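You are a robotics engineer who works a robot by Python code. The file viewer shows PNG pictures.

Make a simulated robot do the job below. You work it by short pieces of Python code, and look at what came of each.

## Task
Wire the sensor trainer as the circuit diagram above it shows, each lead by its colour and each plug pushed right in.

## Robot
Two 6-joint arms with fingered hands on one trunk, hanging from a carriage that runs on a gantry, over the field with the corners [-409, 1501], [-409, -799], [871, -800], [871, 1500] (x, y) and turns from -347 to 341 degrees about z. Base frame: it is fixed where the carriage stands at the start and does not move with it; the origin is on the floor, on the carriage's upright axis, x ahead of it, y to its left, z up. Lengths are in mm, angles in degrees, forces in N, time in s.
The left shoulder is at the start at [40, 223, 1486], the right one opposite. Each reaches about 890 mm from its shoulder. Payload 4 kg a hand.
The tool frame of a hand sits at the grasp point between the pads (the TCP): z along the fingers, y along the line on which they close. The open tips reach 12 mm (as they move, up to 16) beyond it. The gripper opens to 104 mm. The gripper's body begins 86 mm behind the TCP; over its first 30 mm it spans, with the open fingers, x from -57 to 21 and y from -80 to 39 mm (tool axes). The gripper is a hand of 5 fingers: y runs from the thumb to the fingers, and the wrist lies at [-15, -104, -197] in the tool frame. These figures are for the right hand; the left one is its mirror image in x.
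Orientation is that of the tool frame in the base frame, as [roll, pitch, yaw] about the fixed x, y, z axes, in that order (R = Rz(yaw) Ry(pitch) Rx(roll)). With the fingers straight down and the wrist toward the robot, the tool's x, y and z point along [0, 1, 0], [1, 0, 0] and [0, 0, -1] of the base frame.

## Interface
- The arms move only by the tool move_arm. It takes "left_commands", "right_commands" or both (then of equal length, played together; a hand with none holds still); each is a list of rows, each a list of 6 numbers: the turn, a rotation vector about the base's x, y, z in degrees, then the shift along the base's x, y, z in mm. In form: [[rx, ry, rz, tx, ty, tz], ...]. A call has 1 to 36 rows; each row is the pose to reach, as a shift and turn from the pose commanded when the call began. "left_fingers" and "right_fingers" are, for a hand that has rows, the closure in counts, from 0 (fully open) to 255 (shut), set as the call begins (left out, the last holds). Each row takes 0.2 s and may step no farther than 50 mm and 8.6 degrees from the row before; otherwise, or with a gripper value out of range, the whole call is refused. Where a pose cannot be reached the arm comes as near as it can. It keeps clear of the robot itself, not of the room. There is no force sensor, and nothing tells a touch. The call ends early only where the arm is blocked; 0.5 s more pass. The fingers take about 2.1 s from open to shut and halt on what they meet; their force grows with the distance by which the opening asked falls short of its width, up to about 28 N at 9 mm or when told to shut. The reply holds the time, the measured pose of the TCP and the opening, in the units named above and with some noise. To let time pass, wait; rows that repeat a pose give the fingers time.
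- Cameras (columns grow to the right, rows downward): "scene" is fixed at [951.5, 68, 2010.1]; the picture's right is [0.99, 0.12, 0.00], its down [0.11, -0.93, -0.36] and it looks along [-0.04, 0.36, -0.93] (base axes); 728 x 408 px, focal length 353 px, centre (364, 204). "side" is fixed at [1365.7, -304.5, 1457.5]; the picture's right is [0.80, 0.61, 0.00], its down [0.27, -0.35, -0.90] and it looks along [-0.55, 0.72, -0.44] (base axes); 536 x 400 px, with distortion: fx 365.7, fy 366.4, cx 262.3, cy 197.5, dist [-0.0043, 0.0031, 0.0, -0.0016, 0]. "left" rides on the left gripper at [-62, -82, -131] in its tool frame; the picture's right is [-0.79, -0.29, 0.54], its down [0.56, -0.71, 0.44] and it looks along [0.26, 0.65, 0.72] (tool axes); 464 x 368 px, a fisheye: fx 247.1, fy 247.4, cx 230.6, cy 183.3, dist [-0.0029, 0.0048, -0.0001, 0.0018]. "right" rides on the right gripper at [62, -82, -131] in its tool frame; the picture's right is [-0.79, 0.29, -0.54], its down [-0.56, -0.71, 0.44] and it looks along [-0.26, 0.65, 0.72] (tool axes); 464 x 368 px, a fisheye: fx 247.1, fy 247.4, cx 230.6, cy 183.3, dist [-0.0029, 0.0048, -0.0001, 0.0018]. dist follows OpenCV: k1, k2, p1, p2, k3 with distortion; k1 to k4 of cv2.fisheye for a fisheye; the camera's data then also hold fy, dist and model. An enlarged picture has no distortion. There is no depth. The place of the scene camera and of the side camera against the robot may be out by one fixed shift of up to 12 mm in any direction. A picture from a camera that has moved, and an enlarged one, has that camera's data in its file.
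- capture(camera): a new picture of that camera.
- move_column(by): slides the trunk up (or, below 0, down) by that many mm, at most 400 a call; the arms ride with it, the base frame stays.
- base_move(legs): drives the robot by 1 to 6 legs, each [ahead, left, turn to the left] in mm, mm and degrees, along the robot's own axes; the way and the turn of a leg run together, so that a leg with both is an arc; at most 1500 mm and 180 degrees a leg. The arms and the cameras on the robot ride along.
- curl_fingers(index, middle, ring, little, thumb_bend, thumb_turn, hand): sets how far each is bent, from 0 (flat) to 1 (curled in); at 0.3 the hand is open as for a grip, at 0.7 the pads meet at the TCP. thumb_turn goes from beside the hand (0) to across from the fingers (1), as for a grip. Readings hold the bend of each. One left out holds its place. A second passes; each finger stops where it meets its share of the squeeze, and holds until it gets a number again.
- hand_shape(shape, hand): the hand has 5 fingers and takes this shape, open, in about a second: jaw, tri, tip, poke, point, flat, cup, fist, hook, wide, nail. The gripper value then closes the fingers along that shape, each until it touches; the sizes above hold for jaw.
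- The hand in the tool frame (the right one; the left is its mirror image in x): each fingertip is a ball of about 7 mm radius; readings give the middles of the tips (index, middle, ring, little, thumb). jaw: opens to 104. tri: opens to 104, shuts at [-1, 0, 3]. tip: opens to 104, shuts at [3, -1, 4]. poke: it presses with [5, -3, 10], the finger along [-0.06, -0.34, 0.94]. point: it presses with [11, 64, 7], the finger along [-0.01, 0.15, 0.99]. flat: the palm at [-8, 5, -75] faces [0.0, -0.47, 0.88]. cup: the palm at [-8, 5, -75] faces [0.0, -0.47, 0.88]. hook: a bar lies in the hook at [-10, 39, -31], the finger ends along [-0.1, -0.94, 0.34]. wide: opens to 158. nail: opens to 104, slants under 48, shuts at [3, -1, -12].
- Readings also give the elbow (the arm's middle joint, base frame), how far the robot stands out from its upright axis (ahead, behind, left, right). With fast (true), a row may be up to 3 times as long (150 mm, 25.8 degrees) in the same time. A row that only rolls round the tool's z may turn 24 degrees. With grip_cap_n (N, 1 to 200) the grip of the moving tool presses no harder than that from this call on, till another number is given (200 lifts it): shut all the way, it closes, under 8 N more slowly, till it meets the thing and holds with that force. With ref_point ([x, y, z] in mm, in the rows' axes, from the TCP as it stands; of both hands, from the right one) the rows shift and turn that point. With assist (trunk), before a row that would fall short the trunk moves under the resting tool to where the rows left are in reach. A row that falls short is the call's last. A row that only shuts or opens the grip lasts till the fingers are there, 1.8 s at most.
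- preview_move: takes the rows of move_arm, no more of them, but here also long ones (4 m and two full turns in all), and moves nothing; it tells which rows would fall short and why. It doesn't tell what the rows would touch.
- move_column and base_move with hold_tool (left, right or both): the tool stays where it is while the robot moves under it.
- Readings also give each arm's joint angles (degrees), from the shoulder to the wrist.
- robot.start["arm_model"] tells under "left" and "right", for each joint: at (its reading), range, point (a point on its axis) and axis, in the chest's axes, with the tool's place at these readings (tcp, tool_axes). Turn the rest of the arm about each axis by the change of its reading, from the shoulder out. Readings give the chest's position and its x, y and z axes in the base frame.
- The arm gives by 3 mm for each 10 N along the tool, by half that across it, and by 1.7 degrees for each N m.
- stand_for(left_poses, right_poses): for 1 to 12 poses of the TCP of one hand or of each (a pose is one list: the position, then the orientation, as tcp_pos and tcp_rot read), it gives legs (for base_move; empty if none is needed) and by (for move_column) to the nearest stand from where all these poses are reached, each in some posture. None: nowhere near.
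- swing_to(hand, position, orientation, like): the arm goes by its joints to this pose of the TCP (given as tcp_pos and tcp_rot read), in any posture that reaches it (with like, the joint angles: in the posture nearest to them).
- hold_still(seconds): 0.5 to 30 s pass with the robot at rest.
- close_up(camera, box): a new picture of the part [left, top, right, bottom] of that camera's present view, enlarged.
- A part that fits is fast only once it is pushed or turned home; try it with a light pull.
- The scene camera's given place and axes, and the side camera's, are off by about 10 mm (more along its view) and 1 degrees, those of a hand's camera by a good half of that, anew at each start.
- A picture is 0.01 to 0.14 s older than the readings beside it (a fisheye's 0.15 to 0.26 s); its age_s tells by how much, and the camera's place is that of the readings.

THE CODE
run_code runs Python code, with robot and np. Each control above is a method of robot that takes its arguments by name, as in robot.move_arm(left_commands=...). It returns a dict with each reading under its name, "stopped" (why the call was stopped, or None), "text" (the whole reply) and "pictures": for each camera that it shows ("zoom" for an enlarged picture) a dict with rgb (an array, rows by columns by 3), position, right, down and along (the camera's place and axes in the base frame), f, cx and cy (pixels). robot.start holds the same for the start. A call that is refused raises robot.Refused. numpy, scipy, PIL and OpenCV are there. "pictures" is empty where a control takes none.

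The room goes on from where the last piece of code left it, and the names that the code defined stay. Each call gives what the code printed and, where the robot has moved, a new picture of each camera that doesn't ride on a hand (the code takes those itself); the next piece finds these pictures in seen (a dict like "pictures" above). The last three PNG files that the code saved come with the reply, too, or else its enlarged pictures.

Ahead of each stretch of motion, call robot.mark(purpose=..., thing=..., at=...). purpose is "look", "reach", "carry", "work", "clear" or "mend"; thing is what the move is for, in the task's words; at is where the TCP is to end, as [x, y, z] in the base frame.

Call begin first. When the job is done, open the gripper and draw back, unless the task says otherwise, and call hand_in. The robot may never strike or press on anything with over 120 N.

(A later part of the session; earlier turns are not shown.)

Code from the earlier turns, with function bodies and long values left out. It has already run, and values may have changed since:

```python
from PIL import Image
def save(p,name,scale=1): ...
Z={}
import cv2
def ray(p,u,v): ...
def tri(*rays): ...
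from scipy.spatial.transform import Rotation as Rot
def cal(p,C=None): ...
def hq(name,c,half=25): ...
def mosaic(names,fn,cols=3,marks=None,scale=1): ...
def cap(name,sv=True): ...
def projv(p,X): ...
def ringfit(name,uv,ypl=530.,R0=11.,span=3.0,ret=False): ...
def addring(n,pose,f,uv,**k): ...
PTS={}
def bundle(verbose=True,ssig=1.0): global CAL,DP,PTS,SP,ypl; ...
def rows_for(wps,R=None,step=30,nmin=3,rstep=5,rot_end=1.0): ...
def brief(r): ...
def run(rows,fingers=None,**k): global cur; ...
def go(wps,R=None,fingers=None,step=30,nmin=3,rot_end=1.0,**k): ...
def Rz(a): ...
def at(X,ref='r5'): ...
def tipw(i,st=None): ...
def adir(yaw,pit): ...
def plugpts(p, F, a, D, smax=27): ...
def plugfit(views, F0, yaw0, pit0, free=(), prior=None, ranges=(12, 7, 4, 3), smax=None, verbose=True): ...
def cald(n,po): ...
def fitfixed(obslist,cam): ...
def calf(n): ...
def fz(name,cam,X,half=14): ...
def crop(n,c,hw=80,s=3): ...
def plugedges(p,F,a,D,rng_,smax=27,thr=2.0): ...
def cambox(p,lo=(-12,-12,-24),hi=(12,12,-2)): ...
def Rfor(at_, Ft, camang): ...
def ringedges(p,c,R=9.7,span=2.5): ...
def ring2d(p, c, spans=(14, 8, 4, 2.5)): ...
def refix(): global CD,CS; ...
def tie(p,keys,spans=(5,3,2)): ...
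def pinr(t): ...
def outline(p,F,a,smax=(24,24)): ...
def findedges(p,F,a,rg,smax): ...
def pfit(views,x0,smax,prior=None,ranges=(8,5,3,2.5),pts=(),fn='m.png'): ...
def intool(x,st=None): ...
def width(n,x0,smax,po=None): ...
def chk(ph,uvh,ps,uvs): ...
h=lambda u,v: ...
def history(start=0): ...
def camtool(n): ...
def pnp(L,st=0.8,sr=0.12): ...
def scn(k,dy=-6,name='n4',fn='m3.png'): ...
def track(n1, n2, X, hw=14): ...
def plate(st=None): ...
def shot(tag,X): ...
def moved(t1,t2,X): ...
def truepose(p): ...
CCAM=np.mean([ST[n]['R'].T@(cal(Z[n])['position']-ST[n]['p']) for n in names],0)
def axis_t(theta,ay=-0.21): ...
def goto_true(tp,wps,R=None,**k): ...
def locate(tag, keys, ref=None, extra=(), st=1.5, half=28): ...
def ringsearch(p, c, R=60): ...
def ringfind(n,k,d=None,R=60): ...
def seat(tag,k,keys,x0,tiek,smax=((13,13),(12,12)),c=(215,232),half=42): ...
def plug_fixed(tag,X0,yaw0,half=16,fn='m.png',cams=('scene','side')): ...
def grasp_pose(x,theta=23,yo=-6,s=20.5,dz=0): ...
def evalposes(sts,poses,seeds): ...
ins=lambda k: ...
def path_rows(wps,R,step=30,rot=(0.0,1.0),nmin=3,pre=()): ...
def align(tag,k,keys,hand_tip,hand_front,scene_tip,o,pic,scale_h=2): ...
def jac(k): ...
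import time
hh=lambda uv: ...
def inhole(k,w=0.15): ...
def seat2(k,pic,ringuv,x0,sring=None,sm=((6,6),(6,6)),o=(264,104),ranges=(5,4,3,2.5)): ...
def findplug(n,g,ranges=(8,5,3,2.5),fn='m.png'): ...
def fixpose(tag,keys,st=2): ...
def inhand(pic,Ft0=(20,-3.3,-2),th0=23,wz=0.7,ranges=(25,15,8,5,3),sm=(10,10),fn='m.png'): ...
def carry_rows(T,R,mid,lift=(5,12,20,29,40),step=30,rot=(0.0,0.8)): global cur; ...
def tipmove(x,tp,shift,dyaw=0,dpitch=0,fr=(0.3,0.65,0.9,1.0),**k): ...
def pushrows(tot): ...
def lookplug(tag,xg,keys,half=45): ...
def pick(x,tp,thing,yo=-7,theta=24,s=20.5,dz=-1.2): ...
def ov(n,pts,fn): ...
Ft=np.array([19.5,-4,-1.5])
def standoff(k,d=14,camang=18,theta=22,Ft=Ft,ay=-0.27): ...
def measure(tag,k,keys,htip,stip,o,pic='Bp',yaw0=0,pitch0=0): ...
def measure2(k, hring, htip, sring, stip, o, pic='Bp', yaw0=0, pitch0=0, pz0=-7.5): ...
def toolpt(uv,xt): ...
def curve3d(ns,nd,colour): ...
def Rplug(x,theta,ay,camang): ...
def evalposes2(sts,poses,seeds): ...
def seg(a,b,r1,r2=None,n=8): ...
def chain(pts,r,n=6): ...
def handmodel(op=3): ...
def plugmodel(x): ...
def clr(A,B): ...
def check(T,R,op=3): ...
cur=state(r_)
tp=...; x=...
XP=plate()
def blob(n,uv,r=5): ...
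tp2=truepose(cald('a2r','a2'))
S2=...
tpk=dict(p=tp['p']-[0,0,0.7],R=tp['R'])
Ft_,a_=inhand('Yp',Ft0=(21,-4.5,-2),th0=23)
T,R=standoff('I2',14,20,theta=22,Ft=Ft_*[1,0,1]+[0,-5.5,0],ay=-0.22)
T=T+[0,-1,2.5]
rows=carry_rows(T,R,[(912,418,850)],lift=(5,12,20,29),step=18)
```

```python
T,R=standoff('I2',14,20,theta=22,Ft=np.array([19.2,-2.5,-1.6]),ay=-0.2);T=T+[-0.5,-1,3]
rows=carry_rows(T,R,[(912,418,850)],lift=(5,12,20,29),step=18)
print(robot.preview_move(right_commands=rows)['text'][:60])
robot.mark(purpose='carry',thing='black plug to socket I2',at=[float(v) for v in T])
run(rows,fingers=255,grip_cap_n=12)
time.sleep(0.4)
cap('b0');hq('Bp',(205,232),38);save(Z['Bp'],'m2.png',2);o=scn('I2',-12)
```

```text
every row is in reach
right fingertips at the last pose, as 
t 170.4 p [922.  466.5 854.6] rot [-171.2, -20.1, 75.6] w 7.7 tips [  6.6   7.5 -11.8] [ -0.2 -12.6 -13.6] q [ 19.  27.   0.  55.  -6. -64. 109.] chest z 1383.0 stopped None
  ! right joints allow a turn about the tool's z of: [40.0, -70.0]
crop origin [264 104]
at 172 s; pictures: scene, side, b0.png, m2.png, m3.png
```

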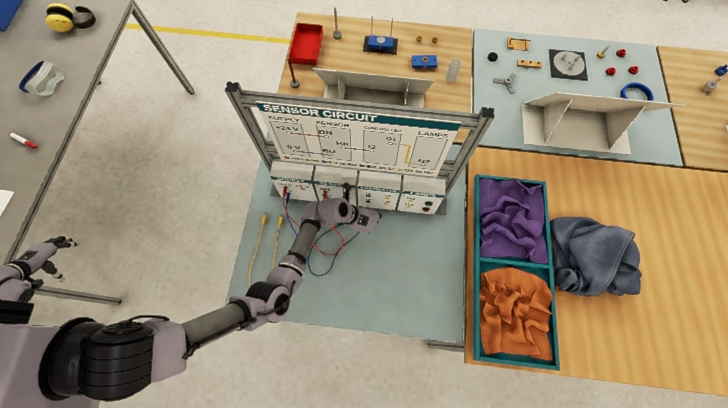

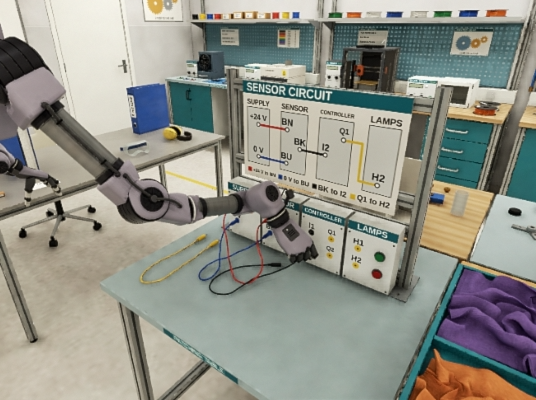

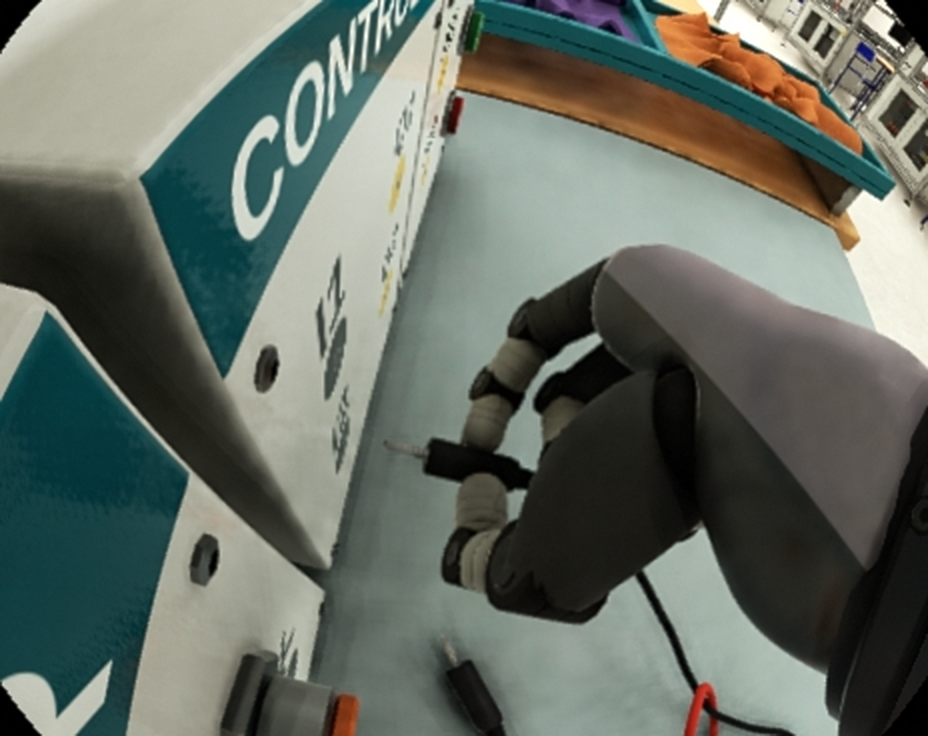

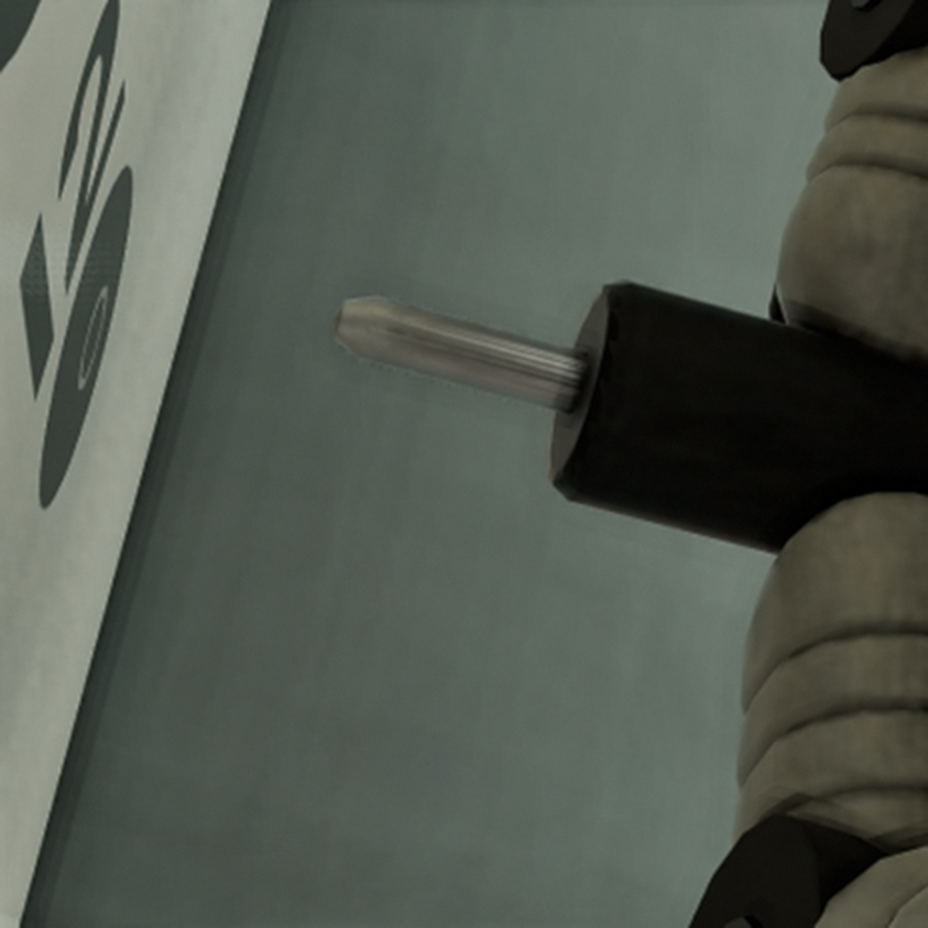

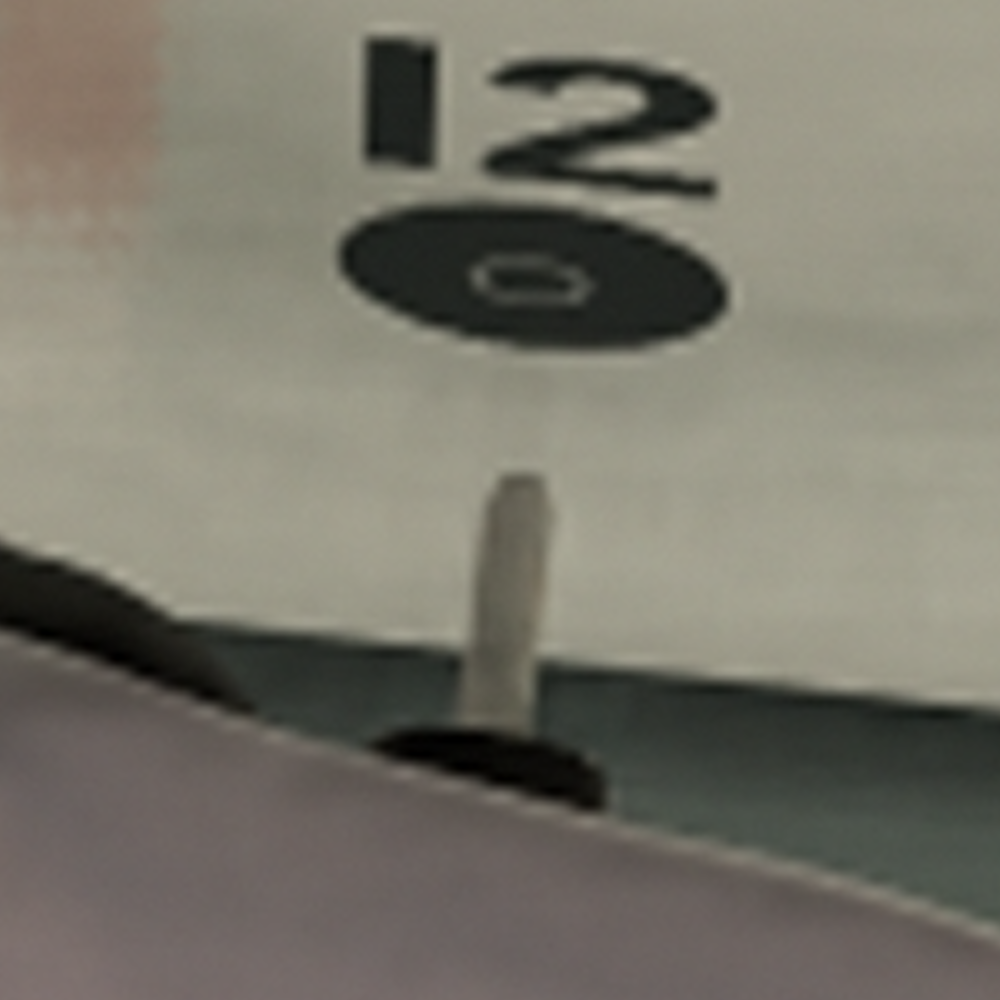

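```python
x,tp=measure2('I2',(93.5,339),(337,324),(531,281),(521,477),o,yaw0=0,pitch0=10)
print(x,jac('I2'))
```

```text
pnp [-1.69, -0.91, -0.28] [0.0, -0.01, 0.0] res [-0.0, -0.0, -0.6, -0.3, -0.1, 0.0, -0.1, 0.0]
tip-socket: both [  0.79 -13.25   7.91] [0.06 0.06] lateral [  0.79 -13.29   7.8 ] vertical [  0.66 -13.3    8.13]
F [925.86, 485.43, 862.2] yaw/pitch [-0.6, 6.5] tip [926.0, 499.29, 863.78] [(56, 50, 0.31)]
in tool F [19.24, -1.35, -1.5] axis [0.945, -0.2, 0.257] theta 15.2 pinch [3.5, 1.97, -5.78]
hand-only tip-socket [  1.73 -13.19   5.34] true [922.6  468.21 854.02] reading [922.  466.5 854.6]
[924.92 485.33 864.66  -0.58   6.52] [[20.3, 2.2], [2.2, -18.9], [0.4, -7.4]]
at 172 s; pictures: m.png
```

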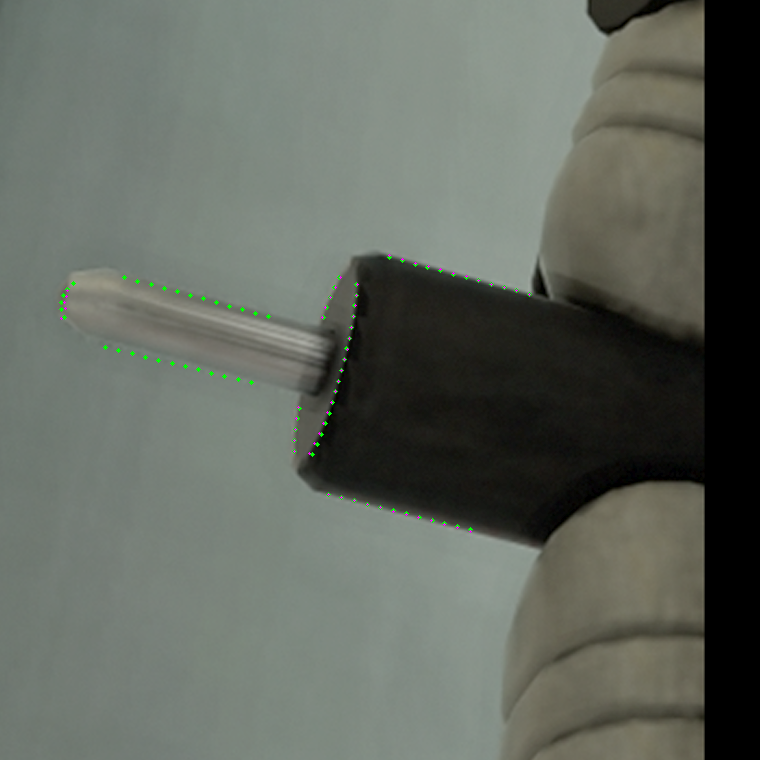

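```python
Cc=tp['p']+tp['R']@CCAM;print(Cc)
fz('ca','scene',Cc+[0,-15,0],16);fz('cb','side',Cc+[0,-15,0],22)
for n in ('ca','cb'):
    im=np.ascontiguousarray(Z[n]['rgb']).astype(np.uint8).copy();im=(255*(im/255.)**0.7).astype(np.uint8);q=projv(calf(n),Cc);cv2.circle(im,(int(q[0]),int(q[1])),3,(0,255,0),-1);Image.fromarray(im).save(n+'.png');print(q)
```

```text
[ 869.82  494.11 1011.76]
[371.51 148.02]
[293.07 180.87]
at 174 s; pictures: ca.png, cb.png
```

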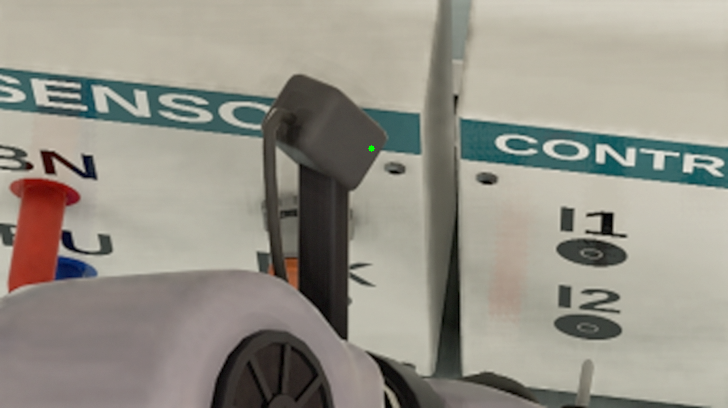

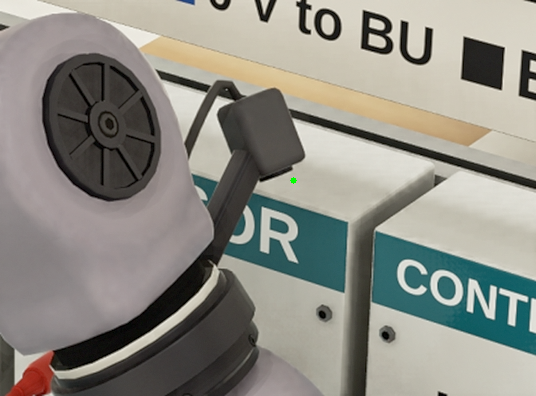

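```python
def on_plane_x(p,uv,x_):
    o_,d_=ray(p,*uv);return o_+d_*(x_-o_[0])/d_[0]
ps=calf('ca');pd=calf('cb')
r1=ray(ps,323,175);r2=ray(ps,323,335);nrm=np.cross(r1[1],r2[1])
ST_=[]
for uv in [(245,160),(225,215),(208,258),(257,182),(236,235),(222,258)]:
    o_,d_=ray(pd,*uv);X=o_+d_*((r1[0]-o_)@nrm)/(d_@nrm);ST_.append(X);print(uv,X.round(1),(tp['R'].T@(X-tp['p'])).round(1))
ST_=np.array(ST_+[Cc]);tipX=x[:3]+13.95*adir(*x[3:5])
for dp in (0,-3,-6.5):
    Y=(Rot.from_euler('x',dp,degrees=True).apply(ST_-tipX))+PTS['I2']+[0,14,0];print(dp,Y[:,1:].round(0).tolist())
```

```text
(245, 160) [ 859.8  481.2 1021.2] [  54.5  -87.3 -146.5]
(225, 215) [ 860.9  468.8 1007.1] [  38.7  -81.9 -138. ]
(208, 258) [861.9 458.2 996.6] [  25.6  -77.4 -132.2]
(257, 182) [ 858.   491.5 1009.1] [  59.3  -89.3 -131.4]
(236, 235) [859.3 478.1 995.9] [  42.9  -83.6 -124.1]
(222, 258) [860.3 468.6 991.9] [  33.1  -80.2 -123.9]
0 [[508.0, 1013.0], [496.0, 999.0], [486.0, 989.0], [519.0, 1001.0], [505.0, 988.0], [496.0, 984.0], [521.0, 1004.0]]
-3 [[517.0, 1014.0], [504.0, 1001.0], [492.0, 991.0], [526.0, 1001.0], [512.0, 989.0], [503.0, 986.0], [529.0, 1004.0]]
-6.5 [[526.0, 1014.0], [512.0, 1002.0], [501.0, 993.0], [535.0, 1001.0], [520.0, 990.0], [510.0, 987.0], [538.0, 1004.0]]
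at 174 s; pictures: none, as the robot has not moved
```

```python
def tipmove3(x,tp,shift,rv,fr=(0.3,0.65,0.9,1.0),**k):
    ref=[float(v) for v in x[:3]+13.95*adir(*x[3:5])-tp['p']]
    rows=[[float(v) for v in np.r_[min(1,1.3*f)*np.array(rv),min(1,1.3*f)*shift[0],f*shift[1],min(1,1.3*f)*shift[2]]] for f in fr]
    return run(rows,ref_point=ref,**k)
robot.mark(purpose='carry',thing='black plug to socket I2',at=[float(v) for v in cur['p']+[-1,10,-6]])
tipmove3(x,tp,(-0.8,10.0,-7.6),(-3,4,0.6))
time.sleep(0.4)
hq('Bp',(210,232),38);save(Z['Bp'],'m2.png',2);o=scn('I2',-6)
```

```text
t 175.0 p [921.  475.  846.7] rot [-167.9, -16.0, 75.2] w 6.5 tips [  6.6   7.5 -11.8] [  1.2 -13.  -13.1] q [ 25.  27.   0.  47.  -3. -63. 104.] chest z 1383.0 stopped None
  ! right joints allow a turn about the tool's z of: [20.0, -70.0]
crop origin [264 105]
at 175 s; pictures: scene, side, m2.png, m3.png
```

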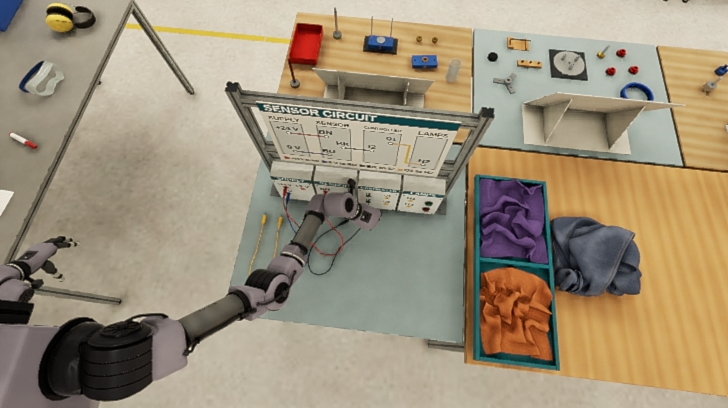

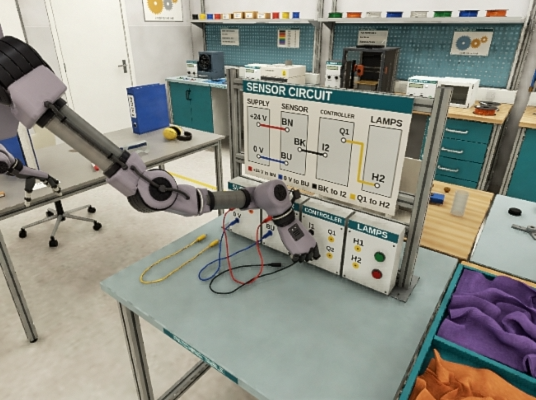

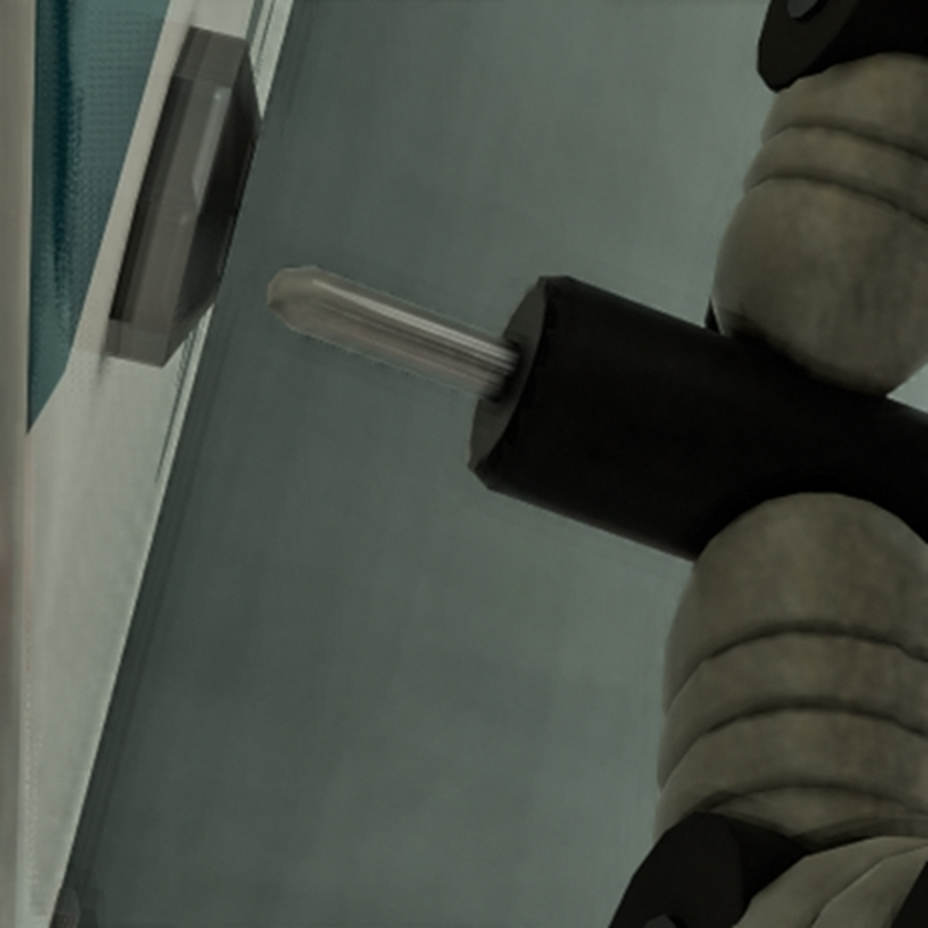

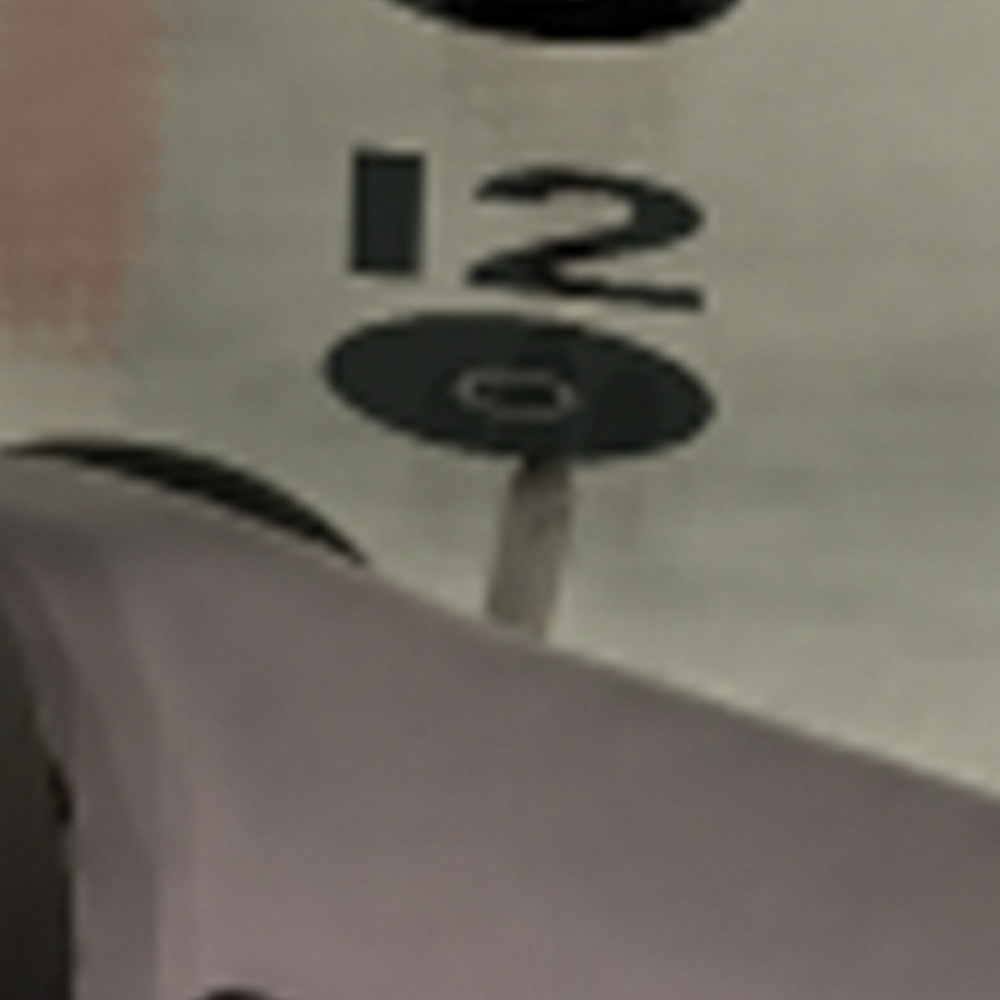

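```python
cap('b1');fz('sd','side',PTS['I2']+[0,-10,10],30);save(Z['sd'],'sd.png',2)
fz('sc2','scene',PTS['I2']+[0,0,40],22);save(Z['sc2'],'sc2.png',2)
```

```text
at 175 s; pictures: b1.png, sd.png, sc2.png
```

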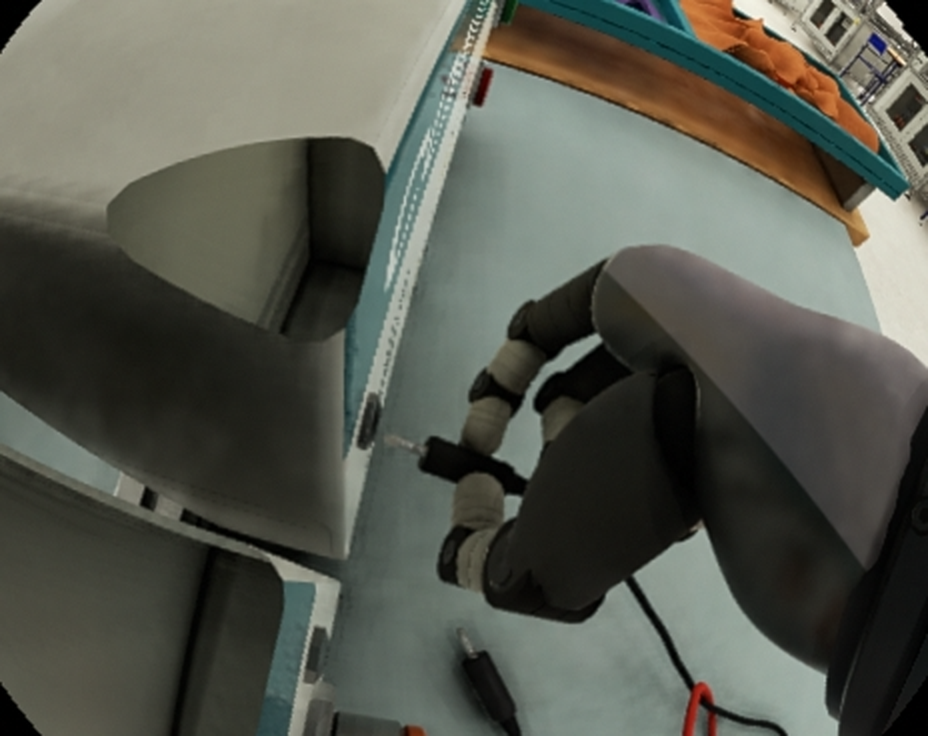

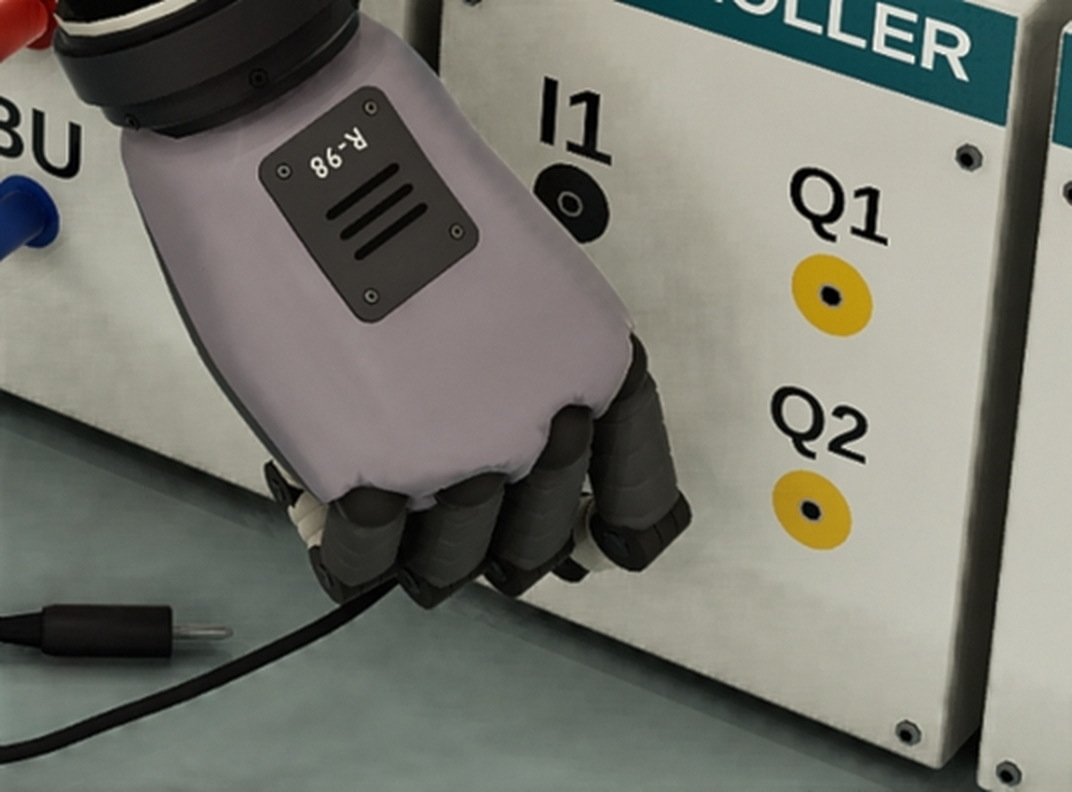

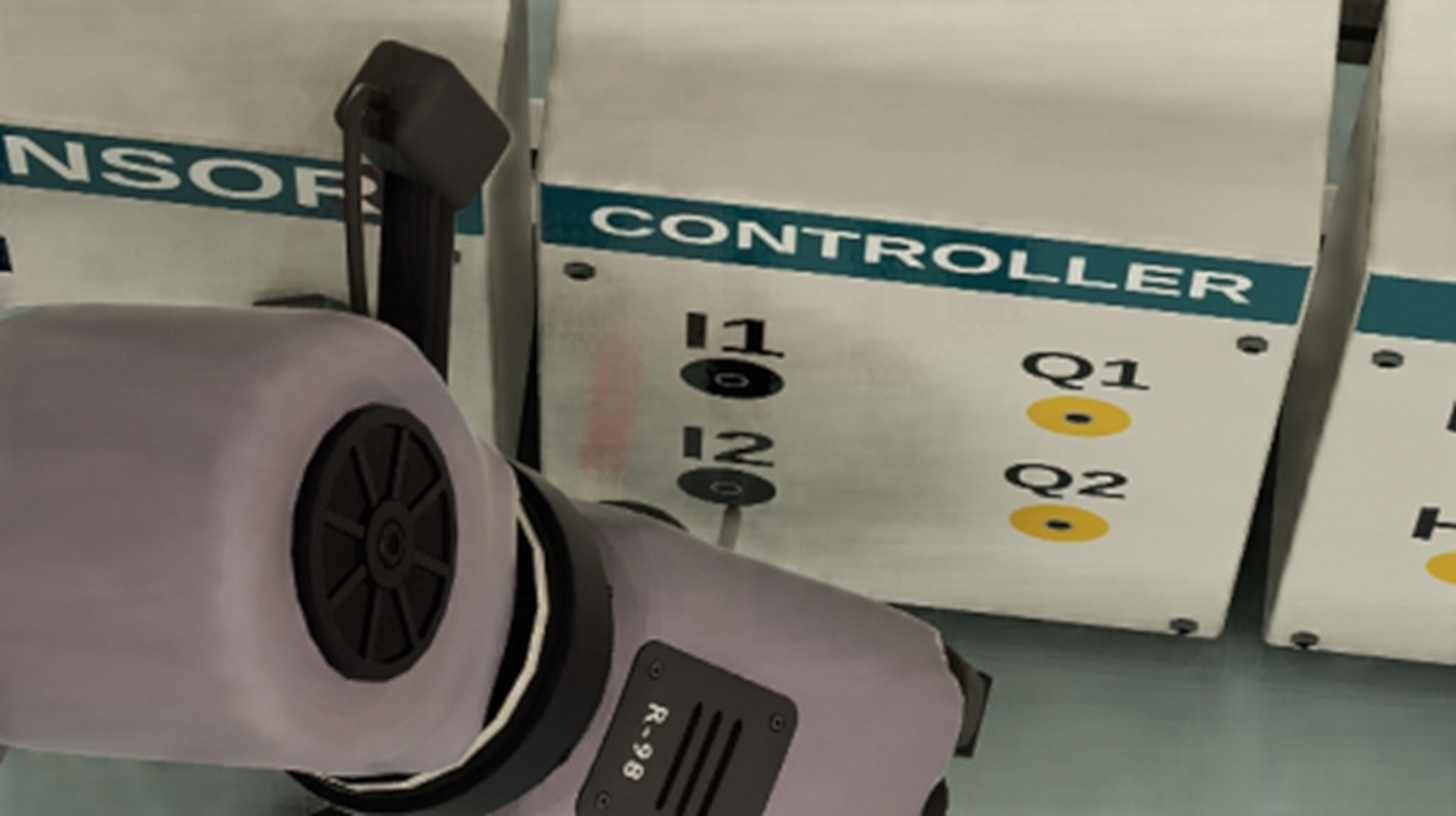

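```python
p=hq('Yp',(186,224),16);im=p['rgb'].astype(float);im=(255*((im-im.min())/(im.max()-im.min()))**0.7).astype(np.uint8);Image.fromarray(im).resize((928,928),Image.BICUBIC).save('m2.png')
print(p['f'])
pd=calf('sd');ps=calf('sc2')
for nm,a_,b_ in (('TL',(473,-4),(579,270)),('TR',(968,158),(1252,344)),('BR',(907,733),(1183,626)),('I1',(568,202),(730,379)),('Q1',(831,295),(1078,418)),('Q2',(811,510),(1059,524))):
    print(nm,tri(ray(pd,*hh(a_)),ray(ps,*hh(b_))),PTS.get(nm))
ph=cal(Z['Yp']);print(ph['position'],[(projv(ph,PTS['I2']+[d_,0,0])*2).round() for d_ in (-9.7,0,9.7)],[(projv(ph,PTS['I1']+[d_,0,0])*2).round() for d_ in (-9.7,0,9.7)])
```

```text
1731.0
TL (array([896.53, 512.96, 956.65]), [0.38432473599835926, 0.38432473599861905]) None
TR (array([1016.69,  511.87,  957.55]), [0.11693636824406002, 0.11693636824405691]) None
BR (array([1016.74,  511.43,  811.45]), [0.11631956490390653, 0.11631956490369798]) None
I1 (array([924.21, 512.18, 914.05]), [0.020451389849385684, 0.020451389849347378]) [924.27 512.48 913.76]
Q1 (array([988.79, 511.99, 913.84]), [0.23177116942347115, 0.2317711694236455]) [988.62 512.28 913.76]
Q2 (array([988.86, 512.02, 858.63]), [0.12343077664732545, 0.12343077664744173]) [988.62 512.28 858.44]
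[ 879.74  509.78 1005.86] [array([397., 610.]), array([454., 393.]), array([508., 187.])] [array([481., 148.]), array([ 563., -154.]), array([ 638., -431.])]
at 175 s; pictures: m2.png
```

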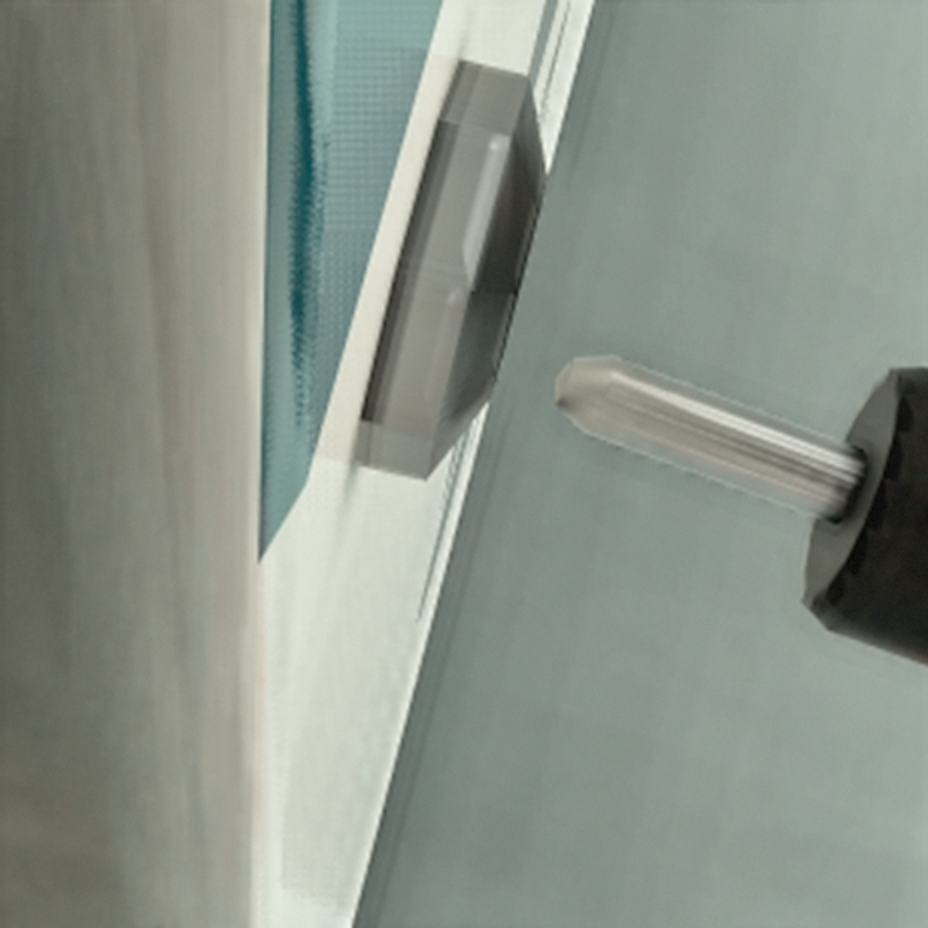

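```python
DP['S']=pnp([('Yp',PTS['I2'],hh((472,411)),0.3)],st=3.0)
phB=cald('Bp','S');rs_=projv(phB,PTS['I2'])*2;print(rs_)
x,tp=measure2('I2',rs_,(270,291),(517,391),(549,455),o,yaw0=-4,pitch0=7)
print(x)
```

```text
pnp [-0.74, -0.76, -0.03] [0.0, -0.0, 0.0] res [-0.0, -0.0, -0.2, -0.3, -0.0, 0.0, -0.0, 0.0]
[199.49 311.15]
pnp [-0.71, -0.74, -0.02] [0.0, -0.0, 0.0] res [-0.0, -0.0, -0.2, -0.2, -0.0, 0.0, -0.0, 0.0]
tip-socket: both [ 1.91 -3.3   0.31] [0.08 0.08] lateral [ 1.91 -3.35  0.1 ] vertical [ 1.79 -3.34  0.48]
F [925.95, 495.27, 854.11] yaw/pitch [-4.5, 7.6] tip [927.03, 509.06, 855.95] [(54, 50, 0.3)]
in tool F [20.3, -1.27, -1.86] axis [0.973, -0.145, 0.177] theta 10.3 pinch [3.5, 1.24, -4.93]
hand-only tip-socket [ 2.77 -3.42 -2.5 ] true [921.9  476.76 846.48] reading [921.  475.  846.7]
[925.1  495.34 856.7   -4.47   7.58]
at 175 s; pictures: m.png
```

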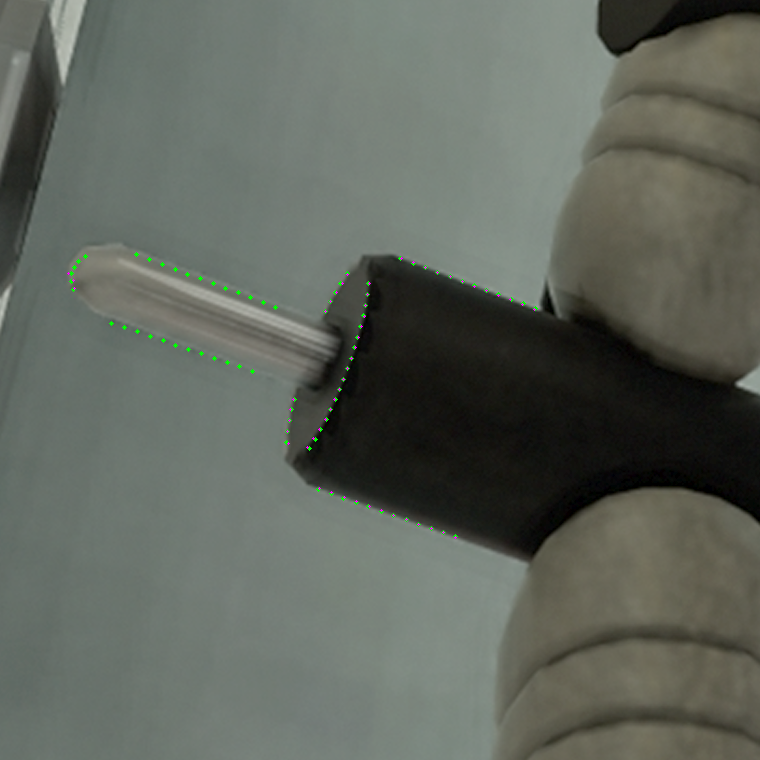

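```python
run([[0,0,0,-1.2,0.5,-0.1],[0,0,0,-2.0,1.3,-0.2],[0,0,0,-2.0,1.8,-0.2]])
time.sleep(0.4)
def look_y():
    p=hq('Yp',(186,224),16);im=p['rgb'].astype(float);im=(255*((im-im.min())/(im.max()-im.min()))**0.7).astype(np.uint8);Image.fromarray(im).resize((928,928),Image.BICUBIC).save('m2.png')
look_y();o=scn('I2',-6)
```

```text
t 176.0 p [917.4 477.4 849.2] rot [-167.9, -16.2, 75.1] w 6.5 tips [  6.6   7.5 -11.8] [  1.2 -13.  -13.1] q [ 25.  27.   0.  47.  -3. -64. 104.] chest z 1383.0 stopped None
  ! right joints allow a turn about the tool's z of: [20.0, -70.0]
crop origin [264 105]
at 176 s; pictures: scene, side, m2.png, m3.png
```

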